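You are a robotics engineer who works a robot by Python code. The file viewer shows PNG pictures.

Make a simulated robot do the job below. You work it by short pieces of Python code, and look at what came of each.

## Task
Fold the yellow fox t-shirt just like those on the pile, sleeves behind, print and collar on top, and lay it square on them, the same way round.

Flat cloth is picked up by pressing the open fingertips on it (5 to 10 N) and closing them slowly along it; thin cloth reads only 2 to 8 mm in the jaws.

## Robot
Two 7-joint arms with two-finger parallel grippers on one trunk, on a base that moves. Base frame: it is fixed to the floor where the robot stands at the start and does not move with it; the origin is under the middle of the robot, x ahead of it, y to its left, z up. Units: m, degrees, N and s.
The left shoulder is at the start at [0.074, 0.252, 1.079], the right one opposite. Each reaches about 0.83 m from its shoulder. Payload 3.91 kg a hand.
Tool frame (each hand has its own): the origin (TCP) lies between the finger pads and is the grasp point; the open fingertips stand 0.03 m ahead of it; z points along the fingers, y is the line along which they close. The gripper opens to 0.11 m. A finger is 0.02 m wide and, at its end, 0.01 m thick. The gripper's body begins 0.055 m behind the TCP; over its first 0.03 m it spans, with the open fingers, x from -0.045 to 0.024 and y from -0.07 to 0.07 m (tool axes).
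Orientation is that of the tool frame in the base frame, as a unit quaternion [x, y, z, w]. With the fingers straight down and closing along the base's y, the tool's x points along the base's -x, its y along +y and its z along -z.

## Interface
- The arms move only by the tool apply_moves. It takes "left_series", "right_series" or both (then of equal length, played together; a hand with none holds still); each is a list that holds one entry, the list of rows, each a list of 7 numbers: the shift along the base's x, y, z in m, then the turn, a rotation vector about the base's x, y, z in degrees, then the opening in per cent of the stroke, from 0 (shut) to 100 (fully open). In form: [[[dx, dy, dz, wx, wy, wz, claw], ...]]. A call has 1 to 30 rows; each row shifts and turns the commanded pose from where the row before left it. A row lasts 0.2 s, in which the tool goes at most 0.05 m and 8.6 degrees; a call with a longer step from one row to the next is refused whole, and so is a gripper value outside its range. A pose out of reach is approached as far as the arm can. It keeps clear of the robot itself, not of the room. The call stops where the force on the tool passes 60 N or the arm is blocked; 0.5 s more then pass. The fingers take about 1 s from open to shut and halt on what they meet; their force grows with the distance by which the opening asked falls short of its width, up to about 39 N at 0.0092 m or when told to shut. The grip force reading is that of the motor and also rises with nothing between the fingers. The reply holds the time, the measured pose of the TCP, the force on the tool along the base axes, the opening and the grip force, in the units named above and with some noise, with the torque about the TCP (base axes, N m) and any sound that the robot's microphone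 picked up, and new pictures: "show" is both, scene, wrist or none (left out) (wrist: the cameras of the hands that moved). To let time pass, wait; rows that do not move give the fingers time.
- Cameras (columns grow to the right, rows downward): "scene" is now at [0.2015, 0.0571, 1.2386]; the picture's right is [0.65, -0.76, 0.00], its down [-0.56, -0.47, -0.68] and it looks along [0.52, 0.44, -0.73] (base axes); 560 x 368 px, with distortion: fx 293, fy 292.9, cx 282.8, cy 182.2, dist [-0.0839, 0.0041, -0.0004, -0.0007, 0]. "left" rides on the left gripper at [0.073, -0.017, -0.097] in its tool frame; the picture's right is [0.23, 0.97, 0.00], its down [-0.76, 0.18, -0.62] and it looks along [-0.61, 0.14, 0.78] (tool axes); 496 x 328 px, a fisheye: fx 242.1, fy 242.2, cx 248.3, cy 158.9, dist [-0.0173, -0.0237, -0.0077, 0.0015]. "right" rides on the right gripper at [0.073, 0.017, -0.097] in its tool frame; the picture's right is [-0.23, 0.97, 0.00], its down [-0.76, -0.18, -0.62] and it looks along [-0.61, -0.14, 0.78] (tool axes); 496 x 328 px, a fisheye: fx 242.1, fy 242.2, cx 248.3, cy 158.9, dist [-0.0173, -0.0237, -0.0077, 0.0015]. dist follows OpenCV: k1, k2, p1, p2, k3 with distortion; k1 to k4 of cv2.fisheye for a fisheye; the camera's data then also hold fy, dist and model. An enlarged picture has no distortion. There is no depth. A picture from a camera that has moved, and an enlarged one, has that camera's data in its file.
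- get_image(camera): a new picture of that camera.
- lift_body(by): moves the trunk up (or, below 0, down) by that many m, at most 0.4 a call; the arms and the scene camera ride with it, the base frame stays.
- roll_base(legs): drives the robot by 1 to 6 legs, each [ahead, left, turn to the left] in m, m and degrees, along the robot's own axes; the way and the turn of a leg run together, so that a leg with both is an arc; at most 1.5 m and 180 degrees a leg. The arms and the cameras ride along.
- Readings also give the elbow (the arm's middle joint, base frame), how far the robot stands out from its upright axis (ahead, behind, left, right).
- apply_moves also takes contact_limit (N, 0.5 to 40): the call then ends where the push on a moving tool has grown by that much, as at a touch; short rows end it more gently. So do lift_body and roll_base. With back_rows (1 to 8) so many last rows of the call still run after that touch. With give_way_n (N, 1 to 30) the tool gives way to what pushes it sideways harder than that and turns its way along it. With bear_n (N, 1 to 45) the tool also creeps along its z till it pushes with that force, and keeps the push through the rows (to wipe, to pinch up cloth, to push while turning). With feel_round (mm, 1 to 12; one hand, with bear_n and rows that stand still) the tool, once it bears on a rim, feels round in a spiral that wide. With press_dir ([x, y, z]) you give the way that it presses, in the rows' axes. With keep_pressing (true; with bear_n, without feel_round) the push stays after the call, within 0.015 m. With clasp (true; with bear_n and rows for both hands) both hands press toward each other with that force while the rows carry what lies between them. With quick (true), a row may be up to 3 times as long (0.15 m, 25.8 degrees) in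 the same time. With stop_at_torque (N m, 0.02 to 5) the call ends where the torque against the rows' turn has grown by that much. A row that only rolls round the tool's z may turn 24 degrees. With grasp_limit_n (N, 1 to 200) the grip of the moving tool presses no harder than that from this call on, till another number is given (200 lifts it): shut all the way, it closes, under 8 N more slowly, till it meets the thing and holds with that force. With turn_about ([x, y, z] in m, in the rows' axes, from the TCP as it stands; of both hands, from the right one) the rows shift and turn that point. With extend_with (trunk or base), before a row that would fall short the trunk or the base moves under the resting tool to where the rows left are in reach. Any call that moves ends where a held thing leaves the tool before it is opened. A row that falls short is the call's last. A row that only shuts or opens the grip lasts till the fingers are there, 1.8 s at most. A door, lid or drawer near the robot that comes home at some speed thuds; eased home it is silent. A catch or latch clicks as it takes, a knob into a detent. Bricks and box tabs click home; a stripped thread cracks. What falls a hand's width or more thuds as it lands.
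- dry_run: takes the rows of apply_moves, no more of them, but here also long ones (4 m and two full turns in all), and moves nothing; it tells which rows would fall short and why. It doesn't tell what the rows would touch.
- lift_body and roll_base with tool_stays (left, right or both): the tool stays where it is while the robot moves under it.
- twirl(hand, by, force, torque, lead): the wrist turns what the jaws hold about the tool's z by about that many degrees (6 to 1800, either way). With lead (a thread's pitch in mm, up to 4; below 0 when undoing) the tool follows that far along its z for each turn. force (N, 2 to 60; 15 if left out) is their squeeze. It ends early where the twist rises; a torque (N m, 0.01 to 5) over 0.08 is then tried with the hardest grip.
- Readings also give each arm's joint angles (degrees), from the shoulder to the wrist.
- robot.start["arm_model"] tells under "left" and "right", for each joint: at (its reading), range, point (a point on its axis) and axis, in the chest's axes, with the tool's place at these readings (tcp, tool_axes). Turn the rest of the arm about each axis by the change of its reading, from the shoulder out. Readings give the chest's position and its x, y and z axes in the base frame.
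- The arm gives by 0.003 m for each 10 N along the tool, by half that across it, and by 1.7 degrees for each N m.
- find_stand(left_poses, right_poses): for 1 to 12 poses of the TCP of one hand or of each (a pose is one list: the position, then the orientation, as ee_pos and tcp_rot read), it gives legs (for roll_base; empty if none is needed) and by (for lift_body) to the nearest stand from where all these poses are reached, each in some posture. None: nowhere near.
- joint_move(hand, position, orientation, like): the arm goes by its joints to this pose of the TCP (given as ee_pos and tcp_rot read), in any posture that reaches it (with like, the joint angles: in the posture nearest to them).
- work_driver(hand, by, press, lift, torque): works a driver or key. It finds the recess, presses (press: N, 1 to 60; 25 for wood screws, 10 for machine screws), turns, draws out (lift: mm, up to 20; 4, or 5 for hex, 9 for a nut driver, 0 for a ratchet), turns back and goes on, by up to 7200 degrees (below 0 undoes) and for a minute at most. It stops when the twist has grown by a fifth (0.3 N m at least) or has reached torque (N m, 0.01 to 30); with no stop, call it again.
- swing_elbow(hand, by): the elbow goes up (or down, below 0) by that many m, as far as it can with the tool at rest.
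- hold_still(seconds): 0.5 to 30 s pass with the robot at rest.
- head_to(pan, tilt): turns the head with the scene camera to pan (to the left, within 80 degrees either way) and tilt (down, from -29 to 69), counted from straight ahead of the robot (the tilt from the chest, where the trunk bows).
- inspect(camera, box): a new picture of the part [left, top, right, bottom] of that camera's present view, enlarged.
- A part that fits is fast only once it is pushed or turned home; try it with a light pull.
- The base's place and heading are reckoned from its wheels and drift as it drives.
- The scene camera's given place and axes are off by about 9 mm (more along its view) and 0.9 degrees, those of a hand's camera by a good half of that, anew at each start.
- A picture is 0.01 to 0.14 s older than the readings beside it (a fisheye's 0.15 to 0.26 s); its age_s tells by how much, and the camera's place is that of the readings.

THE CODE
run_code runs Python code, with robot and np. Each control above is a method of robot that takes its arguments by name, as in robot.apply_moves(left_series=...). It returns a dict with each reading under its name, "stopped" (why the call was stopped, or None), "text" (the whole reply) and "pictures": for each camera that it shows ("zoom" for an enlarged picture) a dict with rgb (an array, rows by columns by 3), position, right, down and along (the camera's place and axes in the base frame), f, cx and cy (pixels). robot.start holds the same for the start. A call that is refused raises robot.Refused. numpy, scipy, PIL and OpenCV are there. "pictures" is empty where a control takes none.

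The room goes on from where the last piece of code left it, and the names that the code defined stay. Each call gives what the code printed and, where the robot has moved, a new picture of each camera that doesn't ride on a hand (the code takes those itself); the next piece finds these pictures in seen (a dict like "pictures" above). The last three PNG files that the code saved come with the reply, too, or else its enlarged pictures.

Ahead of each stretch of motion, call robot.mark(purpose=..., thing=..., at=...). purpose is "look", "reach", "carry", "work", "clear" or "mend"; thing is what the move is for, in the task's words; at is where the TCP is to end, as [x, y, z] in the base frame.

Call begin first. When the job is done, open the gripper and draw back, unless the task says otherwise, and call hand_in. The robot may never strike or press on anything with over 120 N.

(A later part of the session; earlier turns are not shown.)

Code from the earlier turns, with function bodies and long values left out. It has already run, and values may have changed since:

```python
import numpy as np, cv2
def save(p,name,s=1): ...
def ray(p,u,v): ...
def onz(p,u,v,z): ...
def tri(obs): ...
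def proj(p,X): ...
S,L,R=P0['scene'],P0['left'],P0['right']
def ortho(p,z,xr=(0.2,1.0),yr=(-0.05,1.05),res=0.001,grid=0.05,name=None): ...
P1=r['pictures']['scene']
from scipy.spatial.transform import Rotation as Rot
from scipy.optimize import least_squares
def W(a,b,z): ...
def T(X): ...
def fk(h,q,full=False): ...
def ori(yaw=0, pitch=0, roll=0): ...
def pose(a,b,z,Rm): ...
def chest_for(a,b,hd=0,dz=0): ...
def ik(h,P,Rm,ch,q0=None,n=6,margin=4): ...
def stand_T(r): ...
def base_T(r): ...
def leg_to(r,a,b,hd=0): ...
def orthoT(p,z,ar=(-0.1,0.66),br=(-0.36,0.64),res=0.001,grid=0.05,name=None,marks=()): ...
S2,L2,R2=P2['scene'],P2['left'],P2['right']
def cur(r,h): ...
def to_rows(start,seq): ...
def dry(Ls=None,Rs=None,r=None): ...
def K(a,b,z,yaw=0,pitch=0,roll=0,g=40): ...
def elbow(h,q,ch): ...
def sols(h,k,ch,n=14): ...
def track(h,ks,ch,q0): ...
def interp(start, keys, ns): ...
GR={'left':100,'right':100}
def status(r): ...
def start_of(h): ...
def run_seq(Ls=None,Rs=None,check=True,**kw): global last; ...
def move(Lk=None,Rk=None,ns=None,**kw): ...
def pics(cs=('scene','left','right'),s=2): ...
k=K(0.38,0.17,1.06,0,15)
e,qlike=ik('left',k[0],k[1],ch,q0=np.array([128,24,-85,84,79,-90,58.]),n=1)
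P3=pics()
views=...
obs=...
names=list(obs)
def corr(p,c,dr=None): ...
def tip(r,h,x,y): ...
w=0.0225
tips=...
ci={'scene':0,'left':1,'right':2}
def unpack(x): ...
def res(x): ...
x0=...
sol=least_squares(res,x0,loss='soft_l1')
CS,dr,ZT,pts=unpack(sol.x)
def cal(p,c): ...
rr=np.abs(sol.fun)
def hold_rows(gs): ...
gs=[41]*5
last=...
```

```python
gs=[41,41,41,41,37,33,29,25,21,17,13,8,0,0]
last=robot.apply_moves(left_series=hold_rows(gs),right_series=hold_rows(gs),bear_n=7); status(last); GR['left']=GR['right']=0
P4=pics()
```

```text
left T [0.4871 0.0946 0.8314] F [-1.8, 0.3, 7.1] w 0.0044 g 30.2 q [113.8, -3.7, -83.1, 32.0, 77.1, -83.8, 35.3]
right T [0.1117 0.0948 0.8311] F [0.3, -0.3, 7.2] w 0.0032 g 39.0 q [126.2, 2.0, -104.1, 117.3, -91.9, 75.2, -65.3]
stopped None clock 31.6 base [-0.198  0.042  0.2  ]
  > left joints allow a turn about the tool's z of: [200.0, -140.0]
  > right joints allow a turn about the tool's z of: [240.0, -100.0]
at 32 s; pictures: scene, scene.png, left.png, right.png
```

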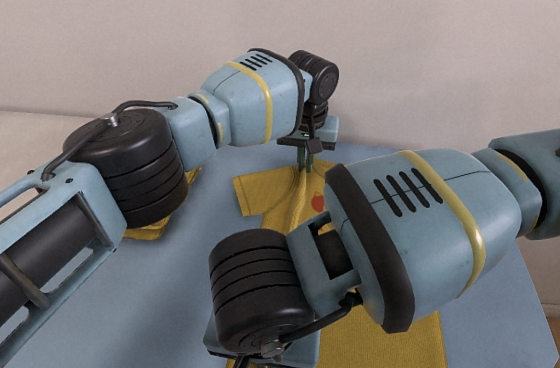

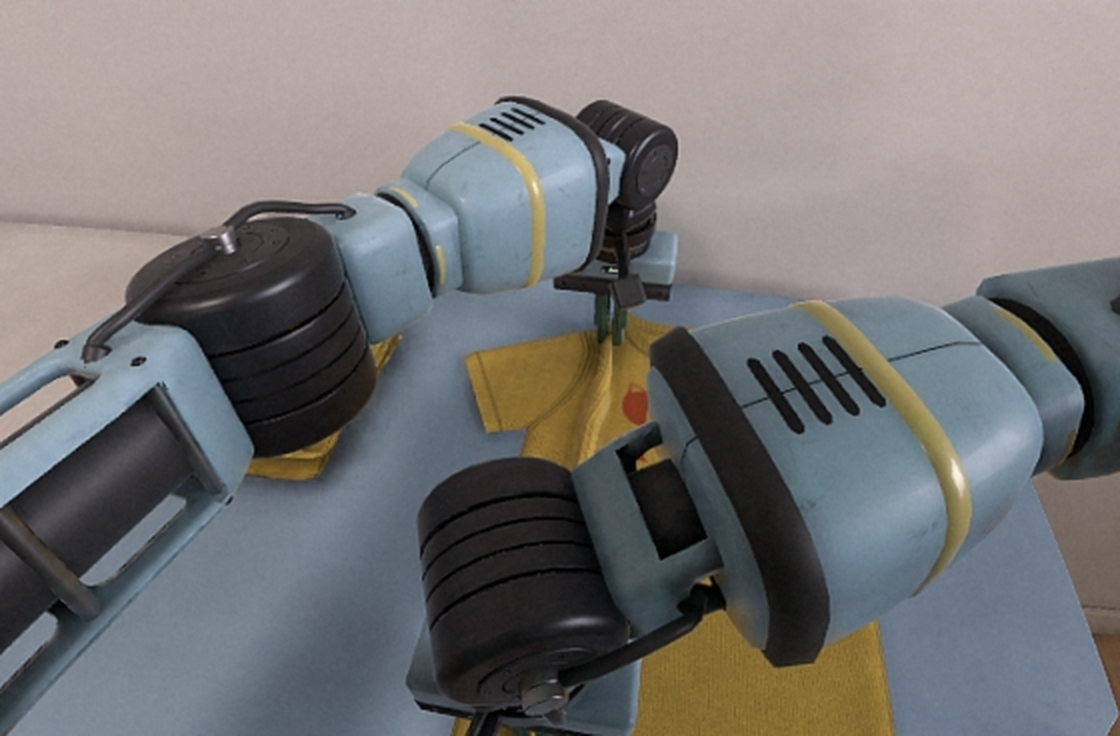

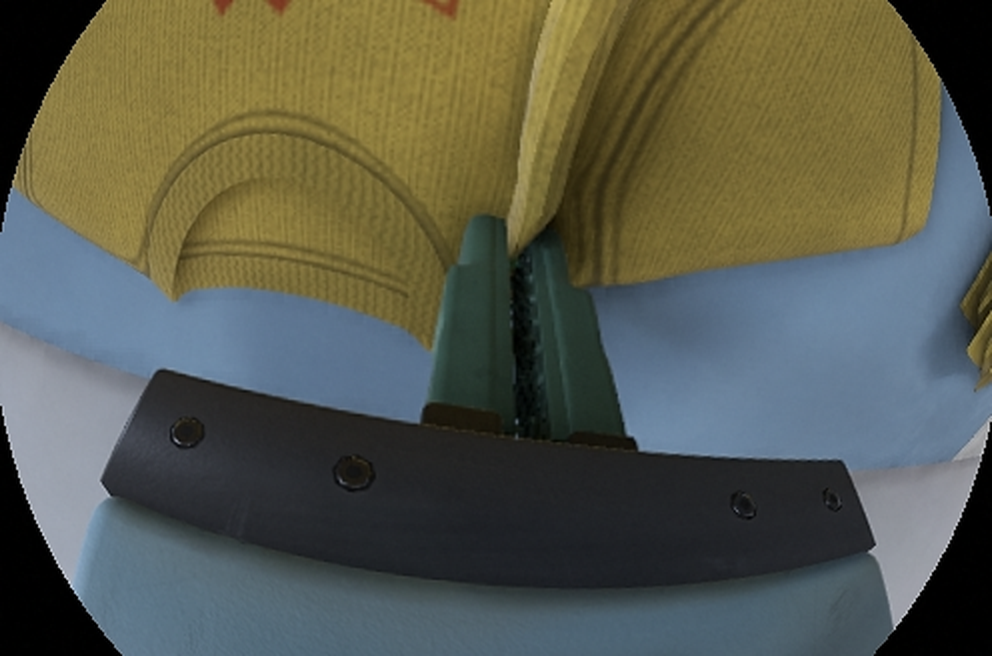

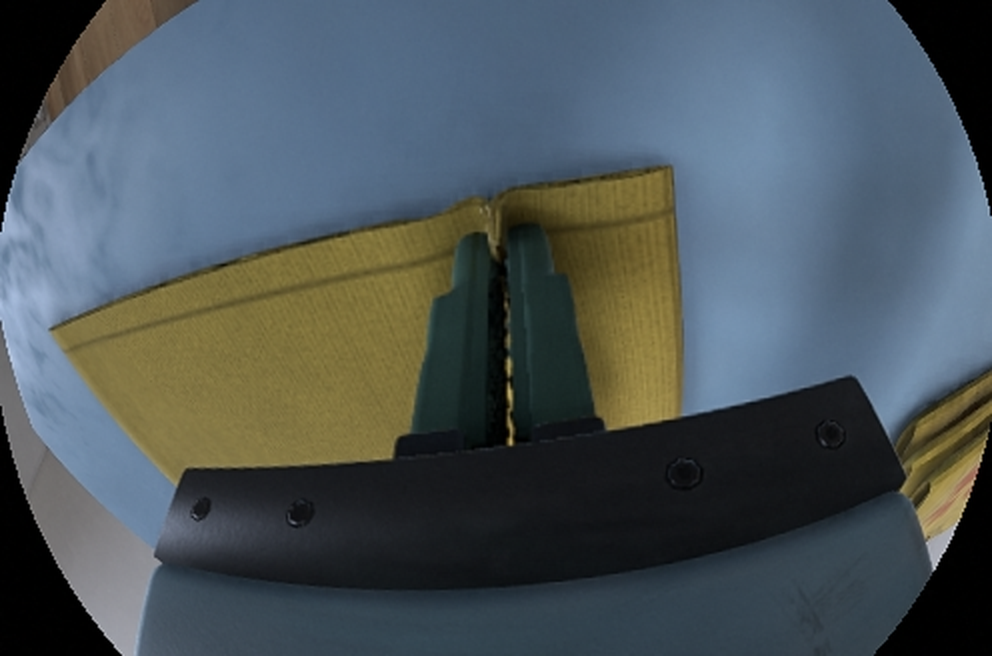

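```python
r=robot.inspect(camera='right',box=[205,80,295,140]); save(r['pictures']['zoom'],'z1.png',2)
r=robot.inspect(camera='scene',box=[220,140,340,240]); save(r['pictures']['zoom'],'z2.png',1.6)
```

```text
at 32 s; pictures: z1.png, z2.png
```

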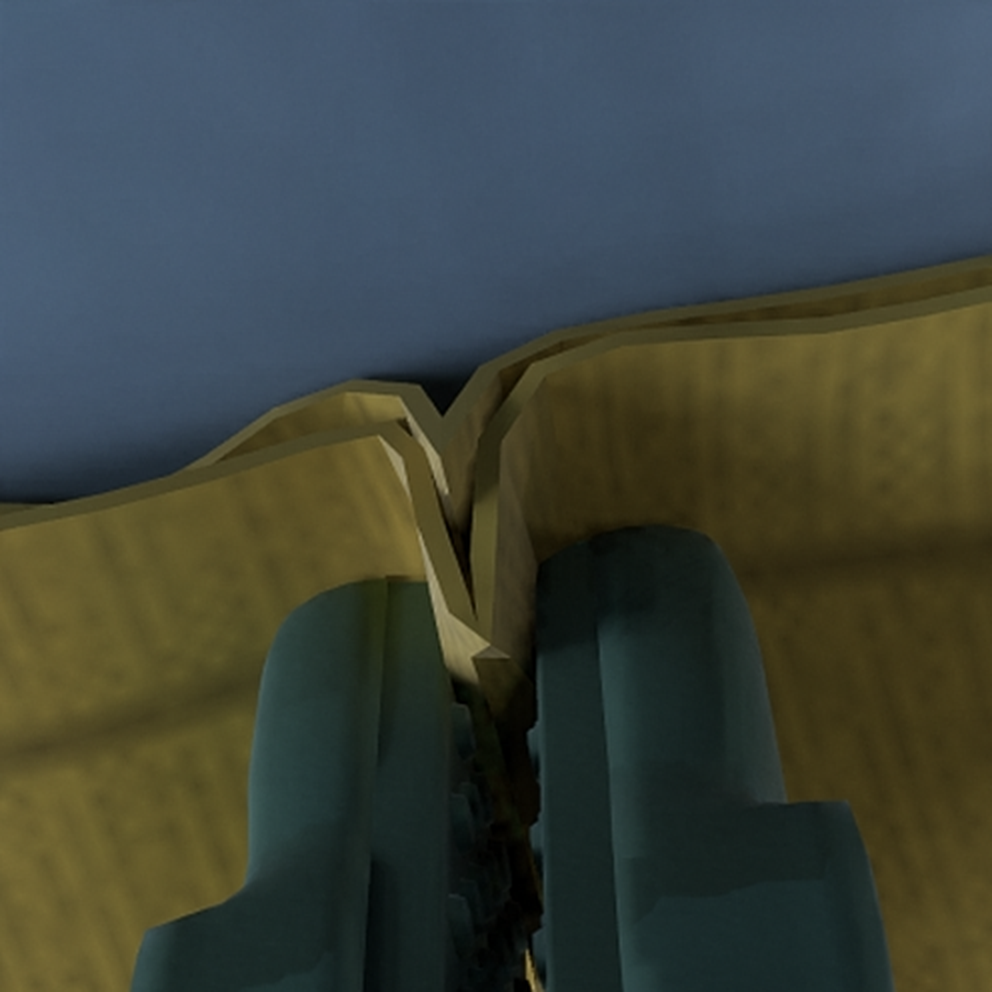

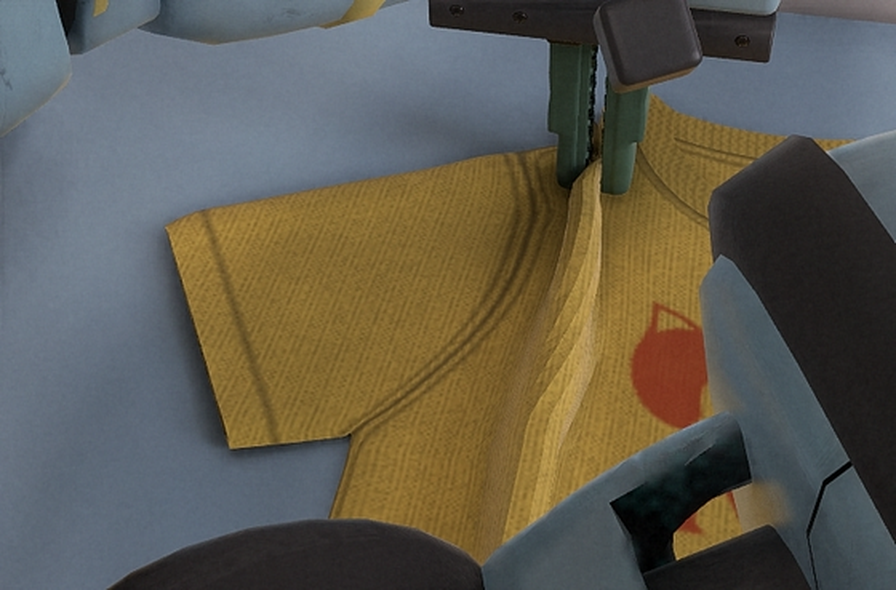

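```python
def G(a,b,z,yaw=0,pitch=0,roll=0,g=0,d=0.03):
    # key given by the fingertip point
    A=ori(yaw,pitch,roll); return (W(a,b,z)-d*A[:,2],A,g)
def tipT(h,r=None):
    p,A,_=cur(r or last,h); return T(p+0.03*A[:,2])
print(tipT('left'),tipT('right'))
Lk=[G(0.490,0.090,0.83,0,6),G(0.490,0.05,0.91,0,12),G(0.490,0.01,0.98,0,18)]
Rk=[G(0.1115,0.090,0.83),G(0.111,0.05,0.91,0,-5),G(0.111,0.01,0.98,0,-10)]
print(dry(Lk,Rk))
robot.mark(purpose='work',thing='fold the left side of the yellow fox t-shirt behind',at=list(Lk[-1][0]))
move(Lk,Rk,[3,5,5])
P5=pics()
```

```text
[0.4896 0.0946 0.8015] [0.1117 0.0949 0.8011]
every row is in reach
left T [0.481  0.0107 1.0048] F [-1.1, -0.5, 0.5] w 0.0044 g 30.3 q [128.6, -9.9, -79.8, 37.3, 74.3, -88.9, 46.2]
right T [0.1169 0.0095 1.0066] F [0.5, -0.1, -0.4] w 0.0032 g 38.9 q [137.4, 21.1, -83.8, 121.8, -61.0, 89.8, -77.7]
stopped None clock 34.9 base [-0.198  0.042  0.2  ]
  > left joints allow a turn about the tool's z of: [220.0, -130.0]
  > right joints allow a turn about the tool's z of: [270.0, -100.0]
at 35 s; pictures: scene, scene.png, left.png, right.png
```

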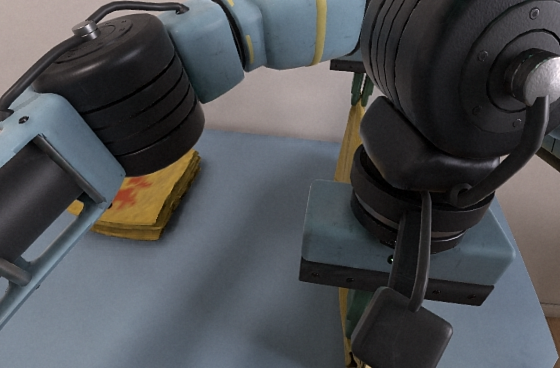

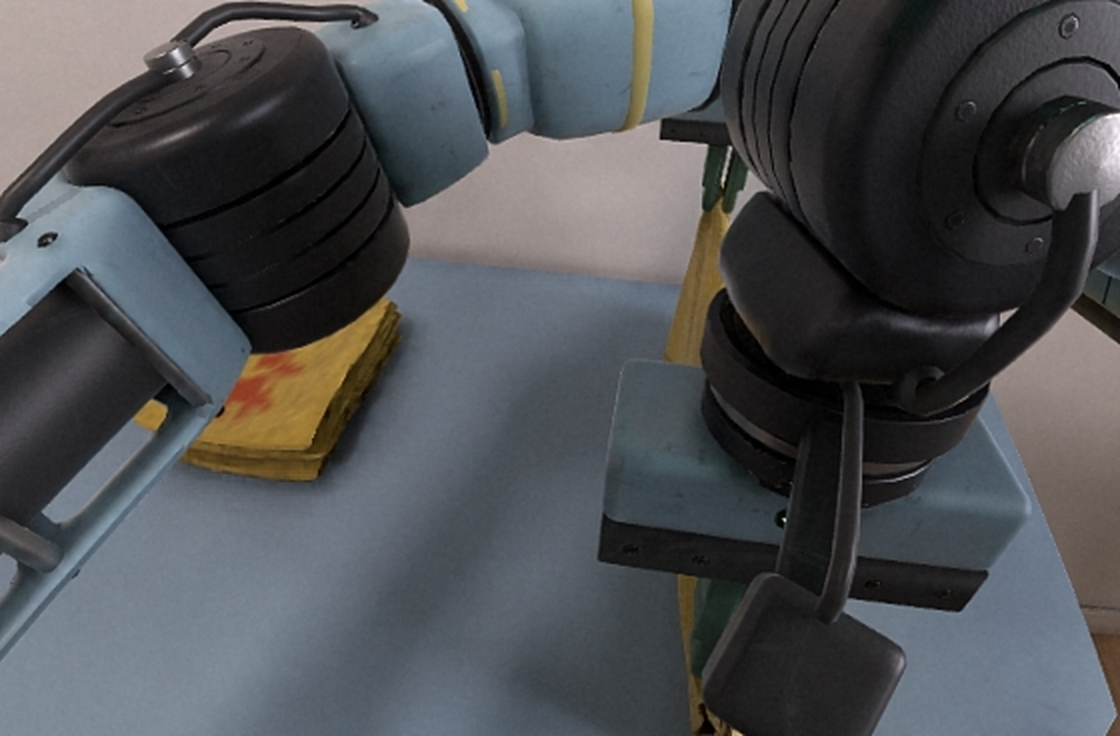

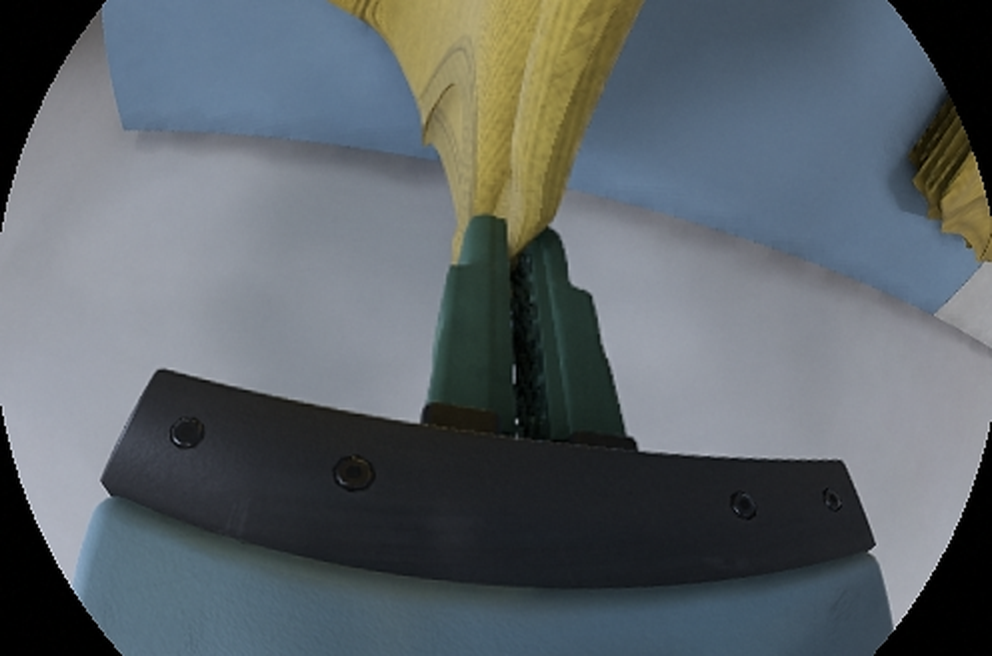

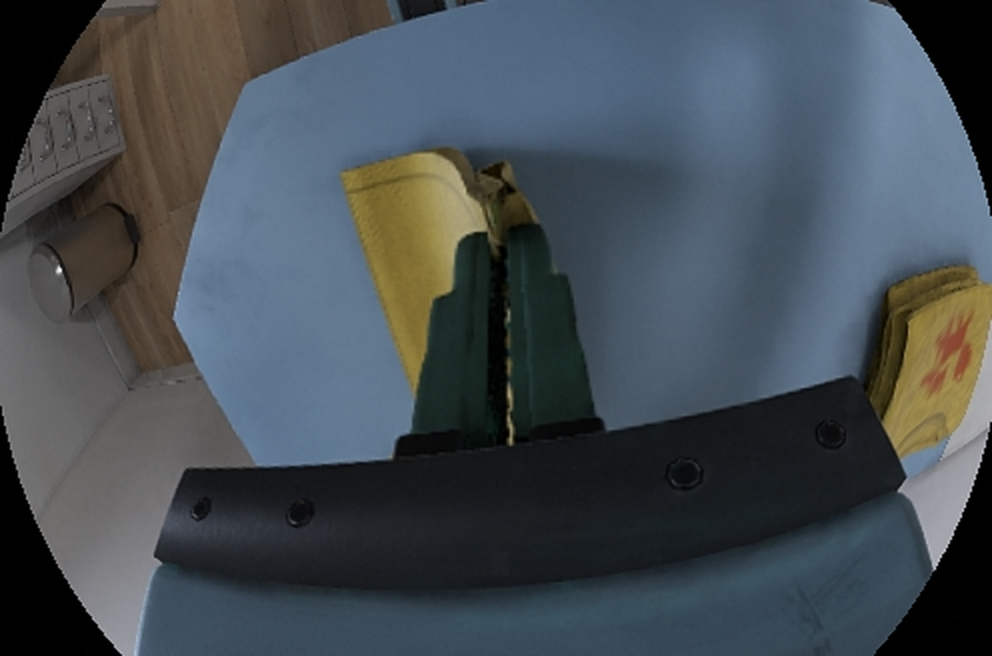

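```python
Lk=[G(0.490,0.035,0.965,0,18),G(0.490,0.13,0.872,0,17)]
Rk=[G(0.111,0.035,0.965,0,-10),G(0.111,0.13,0.872,0,-4)]
print(dry(Lk+[G(0.490,0.178,0.808,0,8,-20)],Rk+[G(0.111,0.178,0.808,0,0,-20)]))
robot.mark(purpose='work',thing='fold the left side of the yellow fox t-shirt behind',at=list(Lk[-1][0]))
move(Lk,Rk,[2,8])
P6=pics()
```

```text
right hand would fall short: row 3 (row 3: the arm would meet the robot's body; short by 0.03 m and 7.0 degrees; no clear posture reaches the last pose from here; it does with the base 0.071 m ahead and 0.071 to the left; it does with the tool turned by [8.0, 12.0, -4.0] degrees about the base axes; with extend_with the robot looks for a place from which the rows are in reach)
left T [0.4811 0.1304 0.9009] F [-1.0, -0.5, 0.7] w 0.0044 g 30.5 q [118.1, 13.6, -83.1, 64.6, 71.5, -83.4, 51.0]
right T [0.1124 0.1295 0.9017] F [0.4, 0.1, 0.2] w 0.0032 g 39.0 q [132.5, -1.8, -96.1, 110.0, -77.8, 79.1, -69.8]
stopped None clock 38.1 base [-0.198  0.042  0.2  ]
  > left joints allow a turn about the tool's z of: [220.0, -150.0]
  > right joints allow a turn about the tool's z of: [250.0, -100.0]
at 38 s; pictures: scene, scene.png, left.png, right.png
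```

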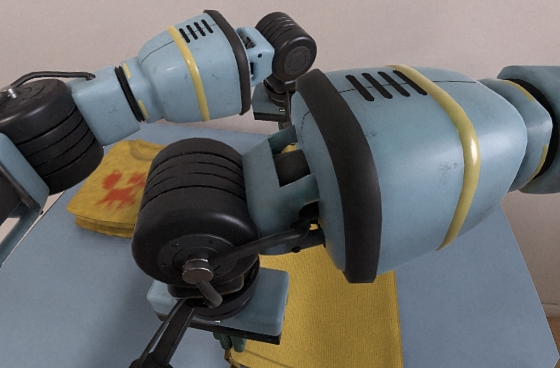

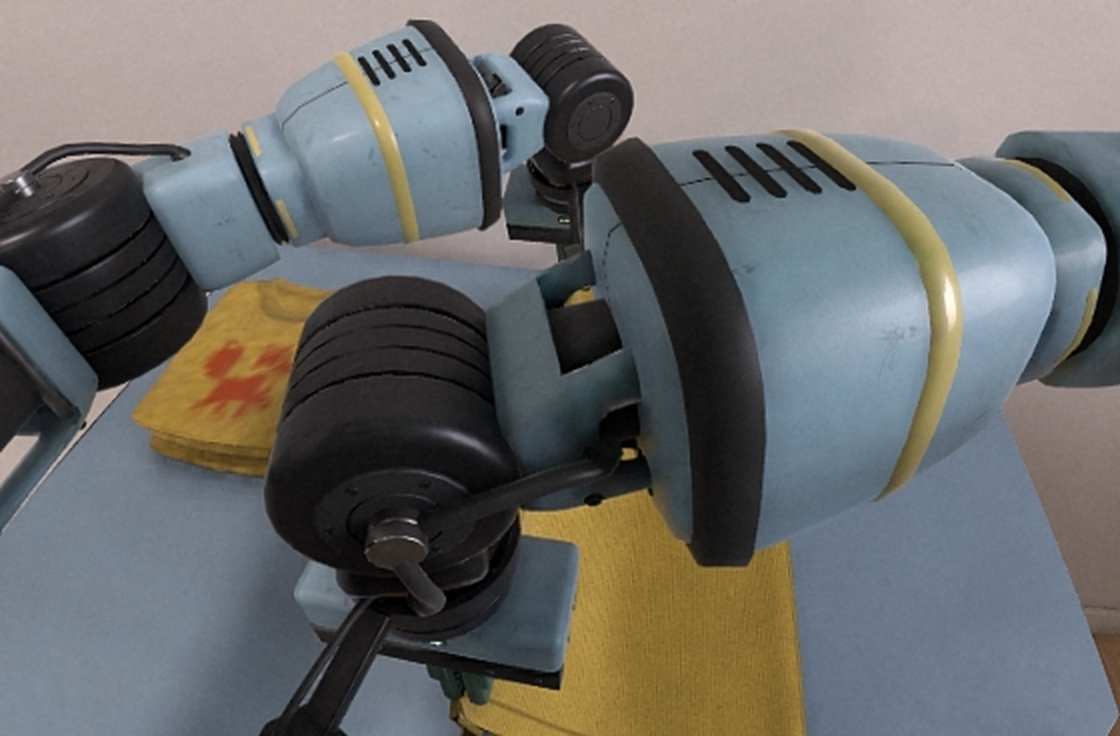

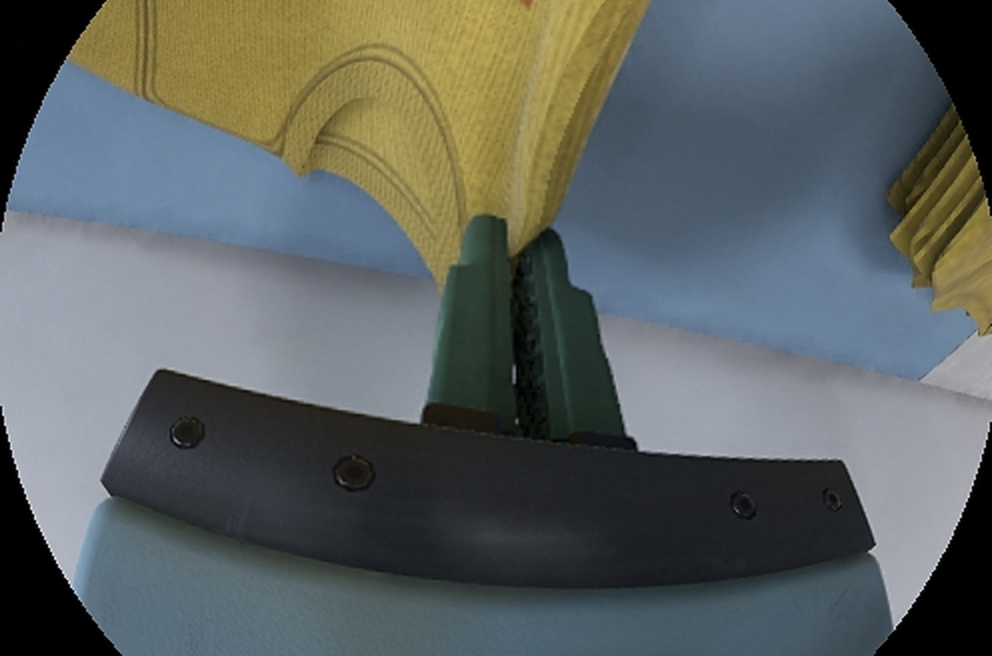

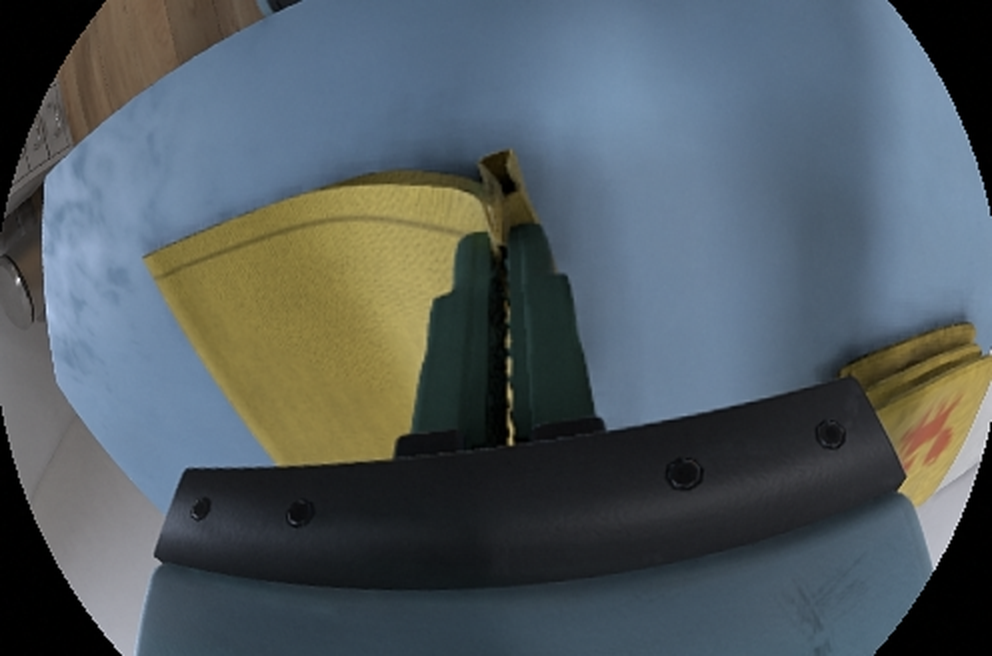

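```python
robot.mark(purpose='work',thing='fold the left side of the yellow fox t-shirt behind',at=list(W(0.49,0.20,0.835)))
lg=leg_to(last,-0.198,0.145); print(lg)
last=robot.roll_base(legs=[lg],tool_stays='both'); status(last)
print(tipT('left'),tipT('right'))
Lk=[G(0.490,0.165,0.845,0,14,-8),G(0.490,0.200,0.810,0,11,-17)]
Rk=[G(0.111,0.165,0.845,0,-2,-12),G(0.111,0.200,0.810,0,0,-22)]
move(Lk,Rk,[4,4])
P7=pics()
```

```text
[-1.3375614323632386e-05, 0.10287336184555443, -0.20000000000000107]
left T [0.481  0.1315 0.9011] F [-0.4, -0.5, 0.8] w 0.0044 g 29.7 q [119.0, -3.9, -83.8, 46.9, 70.9, -82.2, 51.1]
right T [0.1124 0.1314 0.9016] F [0.4, 0.1, -0.3] w 0.0032 g 39.4 q [132.4, 15.8, -97.0, 126.8, -79.9, 79.3, -70.7]
stopped None clock 41.2 base [-0.195  0.151  0.1  ]
[0.4898 0.1315 0.8724] [0.1103 0.1314 0.8717]
left T [0.4836 0.2088 0.8375] F [-0.7, -0.7, 0.8] w 0.0043 g 29.7 q [108.7, 13.1, -76.8, 57.2, 79.2, -72.4, 43.4]
right T [0.111  0.2114 0.8377] F [0.0, -0.6, 0.0] w 0.0031 g 38.5 q [128.3, -12.8, -106.1, 100.8, -77.9, 91.6, -69.1]
stopped None clock 43.6 base [-0.195  0.151  0.1  ]
  > left joints allow a turn about the tool's z of: [210.0, -130.0]
  > right joints allow a turn about the tool's z of: [0.0, -100.0]
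at 44 s; pictures: scene, scene.png, left.png, right.png
```

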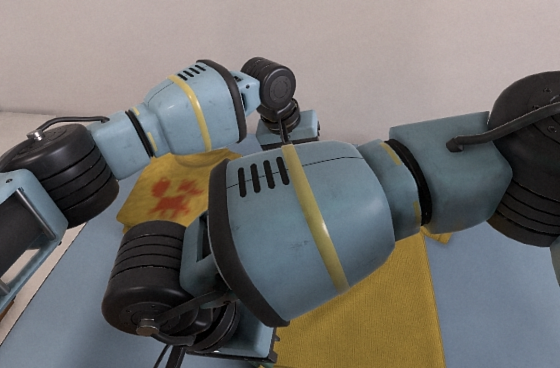

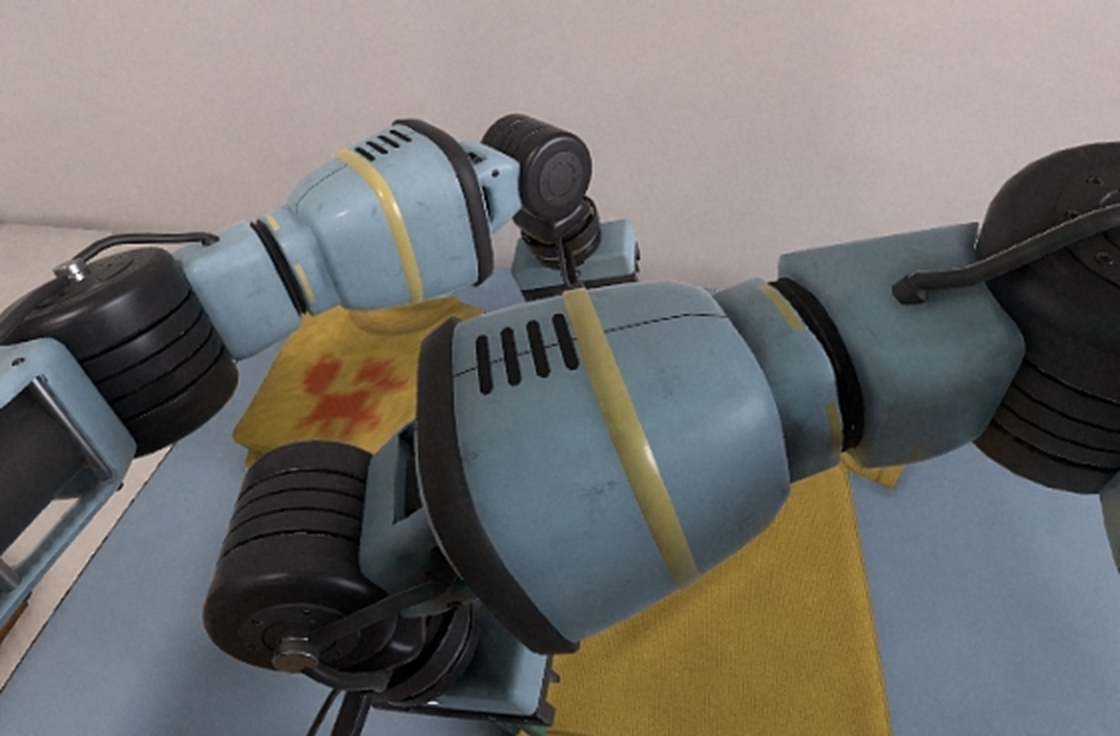

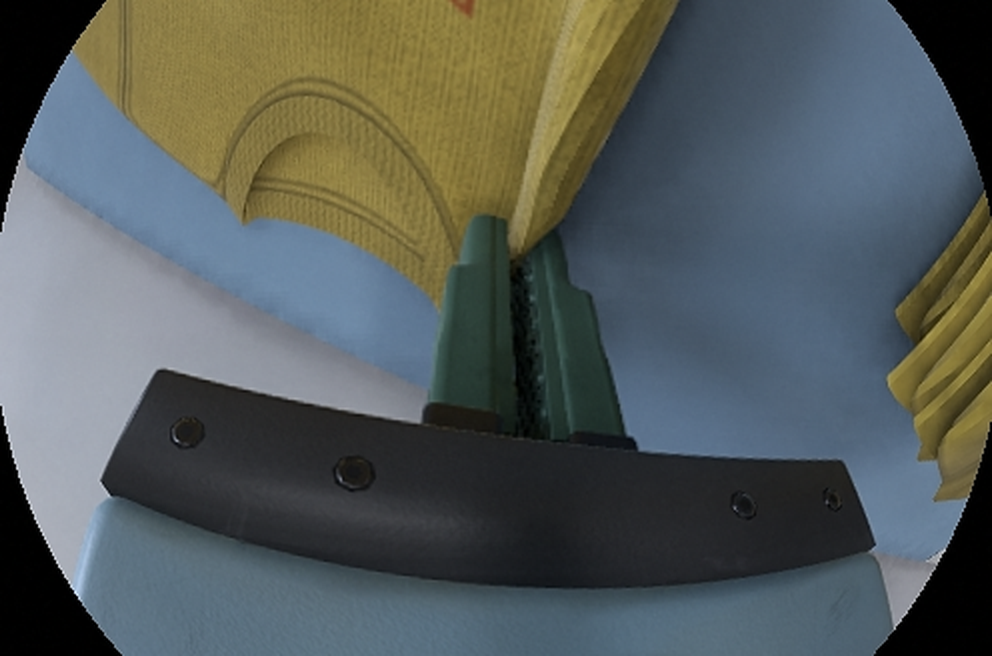

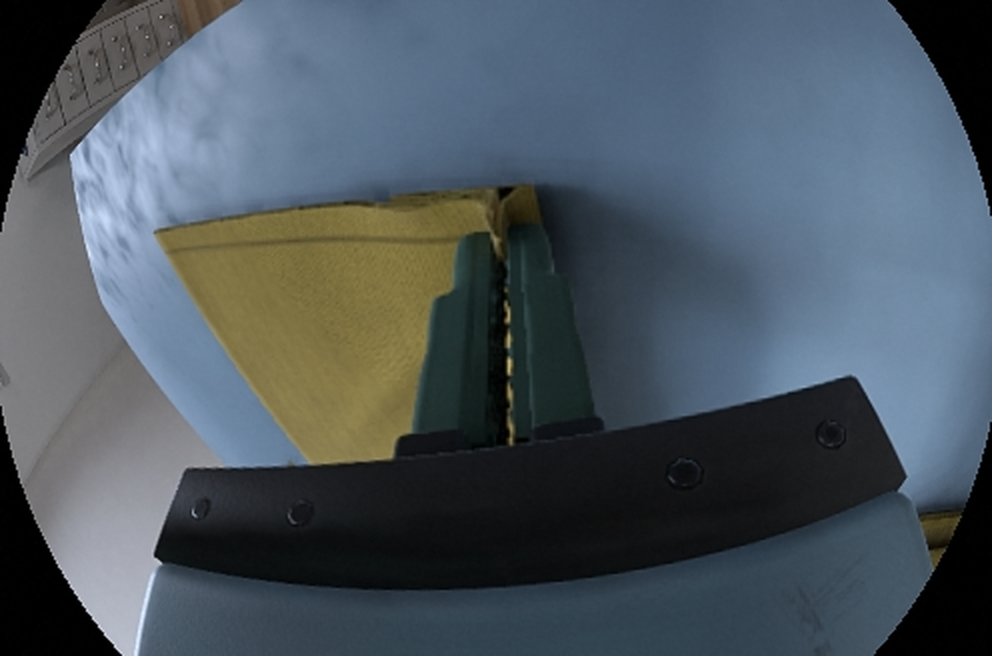

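```python
r=robot.inspect(camera='right',box=[185,70,285,140]); save(r['pictures']['zoom'],'z1.png',2)
orthoT(cal(P7['right'],'right'),0.805,ar=(0.0,0.27),br=(-0.1,0.35),res=0.0005,grid=0.02,name='o2.png');
orthoT(cal(P7['left'],'left'),0.805,ar=(0.35,0.62),br=(-0.1,0.35),res=0.0005,grid=0.02,name='o1.png');
```

```text
at 44 s; pictures: z1.png, o2.png, o1.png
```

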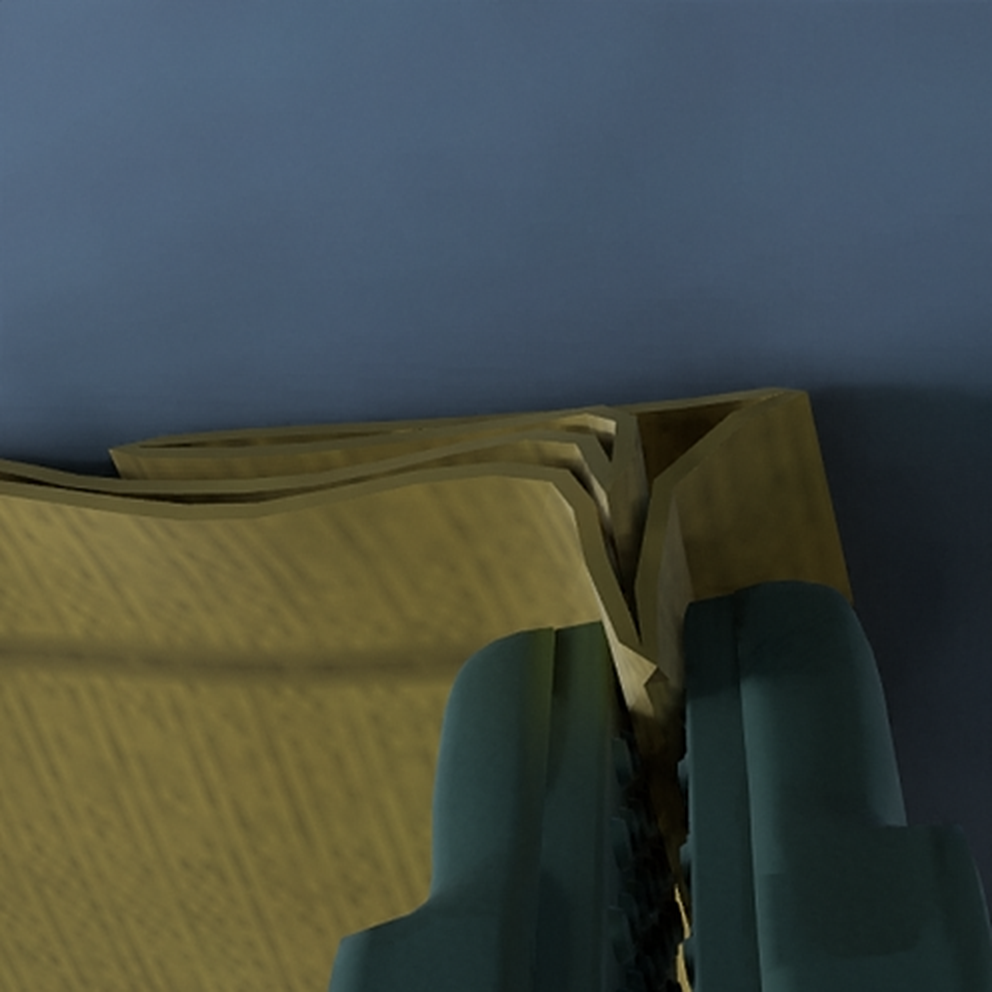

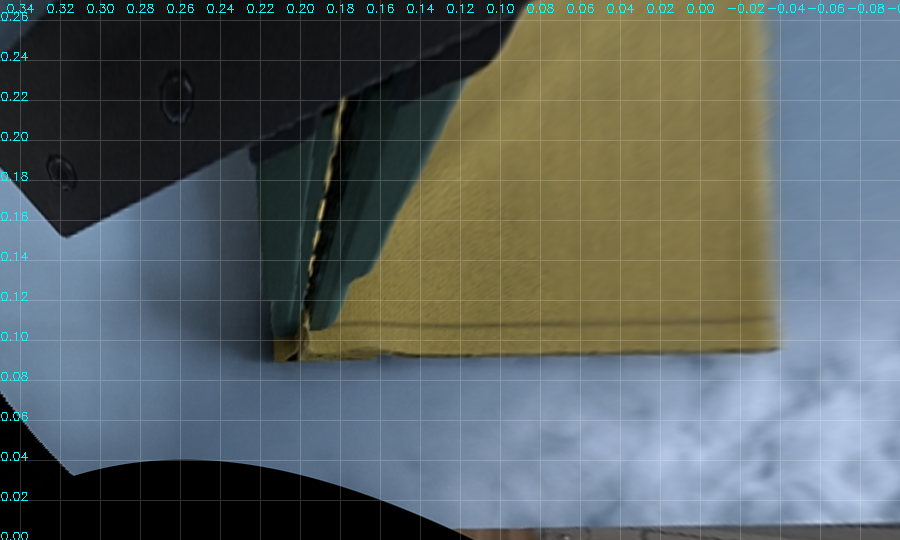

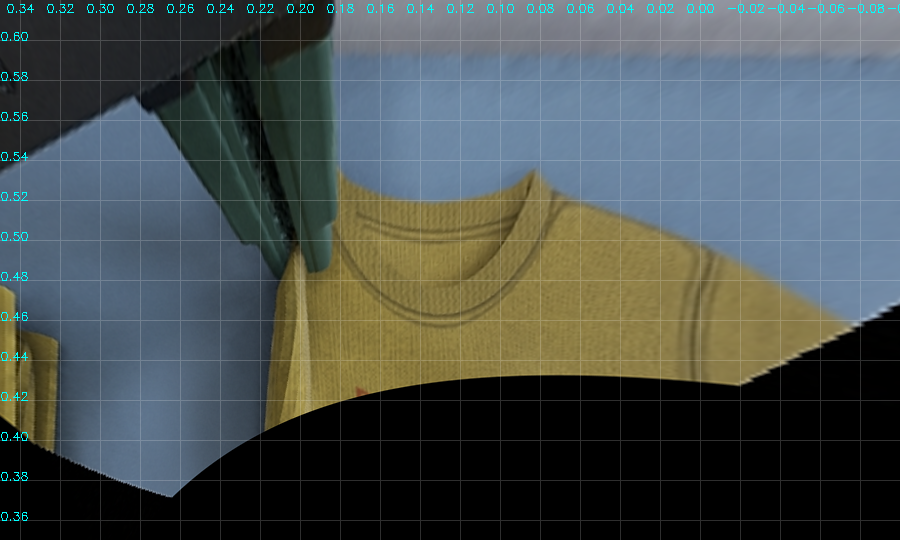

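```python
robot.mark(purpose='clear',thing='yellow fox t-shirt, left crease',at=list(W(0.484,0.235,0.90)))
Lk=[G(0.490,0.201,0.812,0,11,-17,g=14),G(0.490,0.203,0.815,0,11,-17,g=18),G(0.490,0.216,0.84,0,11,-15,g=20),G(0.485,0.225,0.89,0,10,-8,g=28)]
Rk=[G(0.111,0.201,0.812,0,0,-22,g=14),G(0.111,0.203,0.815,0,0,-21,g=18),G(0.111,0.216,0.84,0,-2,-15,g=20),G(0.125,0.20,0.89,0,-4,-5,g=28)]
Lk+=[G(0.40,0.30,0.95,0,5,0,g=41),G(0.20,0.33,0.95,0,0,0,g=41)]
Rk+=[G(0.17,0.03,0.93,0,0,0,g=41),G(0.33,-0.14,0.93,0,0,0,g=41)]
move(Lk,Rk,[2,2,3,3,5,6])
P8=pics()
orthoT(cal(P8['scene'],'scene'),0.805,name='o1.png');
```

```text
left T [0.2005 0.3308 0.9805] F [0.1, -0.1, 0.6] w 0.0452 g 0.1 q [124.3, 46.3, -75.4, 126.4, 101.7, -101.9, 81.5]
right T [ 0.3301 -0.14    0.9603] F [-0.2, 0.1, -0.1] w 0.0452 g 0.0 q [129.8, 52.0, -89.3, 99.6, -84.1, 96.5, -132.2]
stopped None clock 48.6 base [-0.195  0.151  0.1  ]
  > left joints allow a turn about the tool's z of: [250.0, -90.0]
  > right joints allow a turn about the tool's z of: [300.0, -40.0]
at 49 s; pictures: scene, left.png, right.png, o1.png
```

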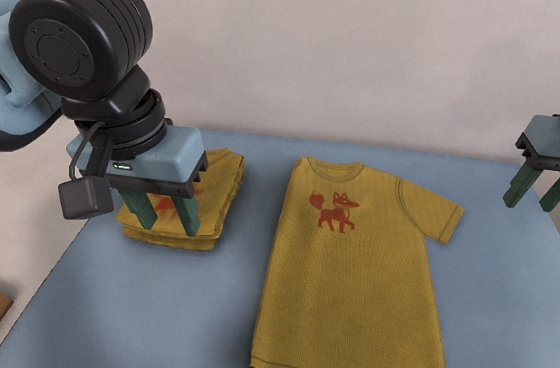

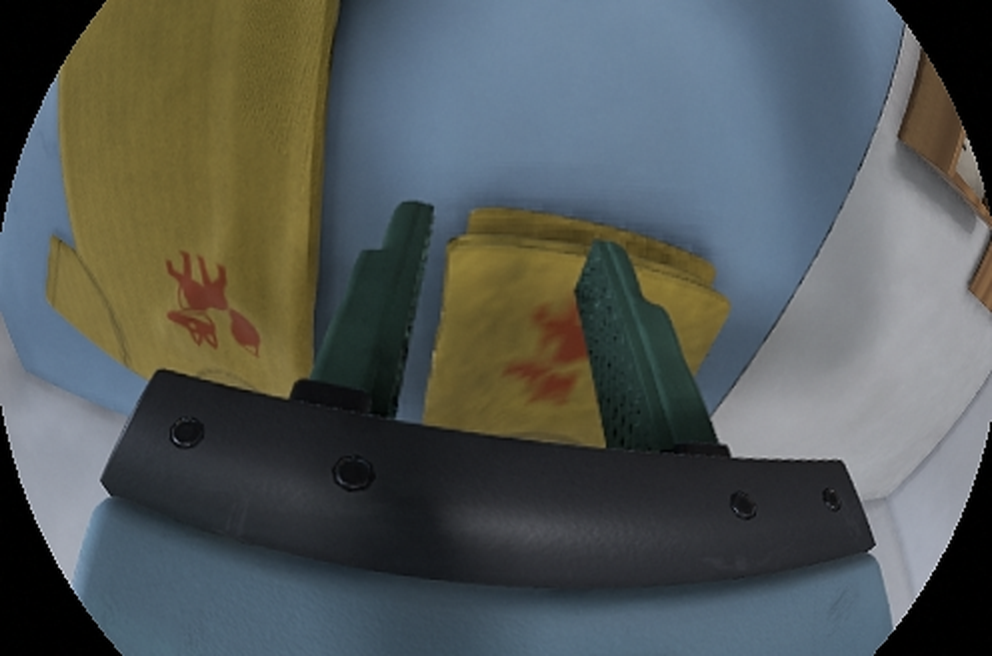

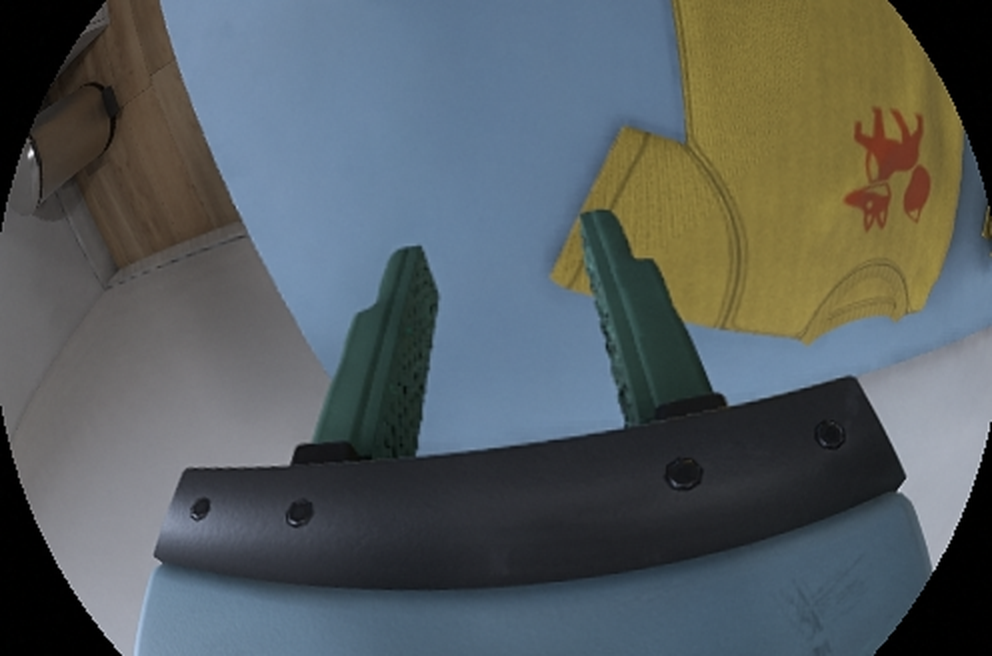

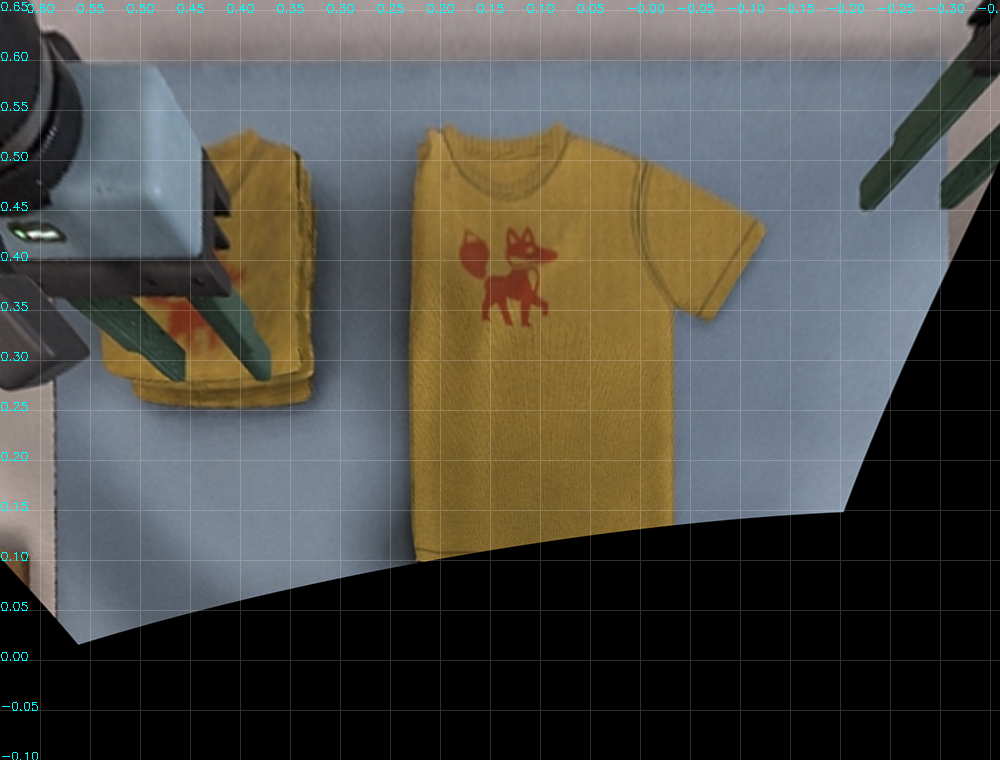

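```python
r=robot.inspect(camera='scene',box=[260,140,420,260]); save(r['pictures']['zoom'],'z1.png',1.8)
r=robot.inspect(camera='left',box=[20,40,200,210]); save(r['pictures']['zoom'],'z2.png',1.8)
b2=0.048
for (pe,re) in [(0,20),(-10,20),(-15,15),(-10,10),(0,0)]:
    Lk=[G(0.115,0.15,0.88),G(0.114,b2,0.80),G(0.114,0.08,0.90,0,-5),G(0.114,0.21,0.98,0,-10),G(0.114,0.12,0.90,0,-8),G(0.114,0.04,0.81,0,pe,re)]
    Rk=[G(0.45,0.0,0.88),G(0.49,b2,0.80,0,4),G(0.49,0.08,0.90,0,10),G(0.49,0.21,0.98,0,22),G(0.49,0.12,0.90,0,15),G(0.49,0.04,0.81,0,6,20)]
    print(pe,re,dry(Lk,Rk)[:300])
```

```text
0 20 left hand would fall short: row 6 (row 6: the arm would meet the robot's body; short by 0.022 m and 4.0 degrees; the last pose is in reach with the trunk moved by 0.05 m; with extend_with the robot looks for a place from which the rows are in reach)
-10 20 left hand would fall short: row 6 (row 6: the arm would meet the robot's body; short by 0.011 m and 2.0 degrees; the last pose is in reach with the trunk moved by 0.05 m; with extend_with the robot looks for a place from which the rows are in reach)
-15 15 every row is in reach
-10 10 every row is in reach
0 0 every row is in reach
at 49 s; pictures: scene, z1.png, z2.png
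```

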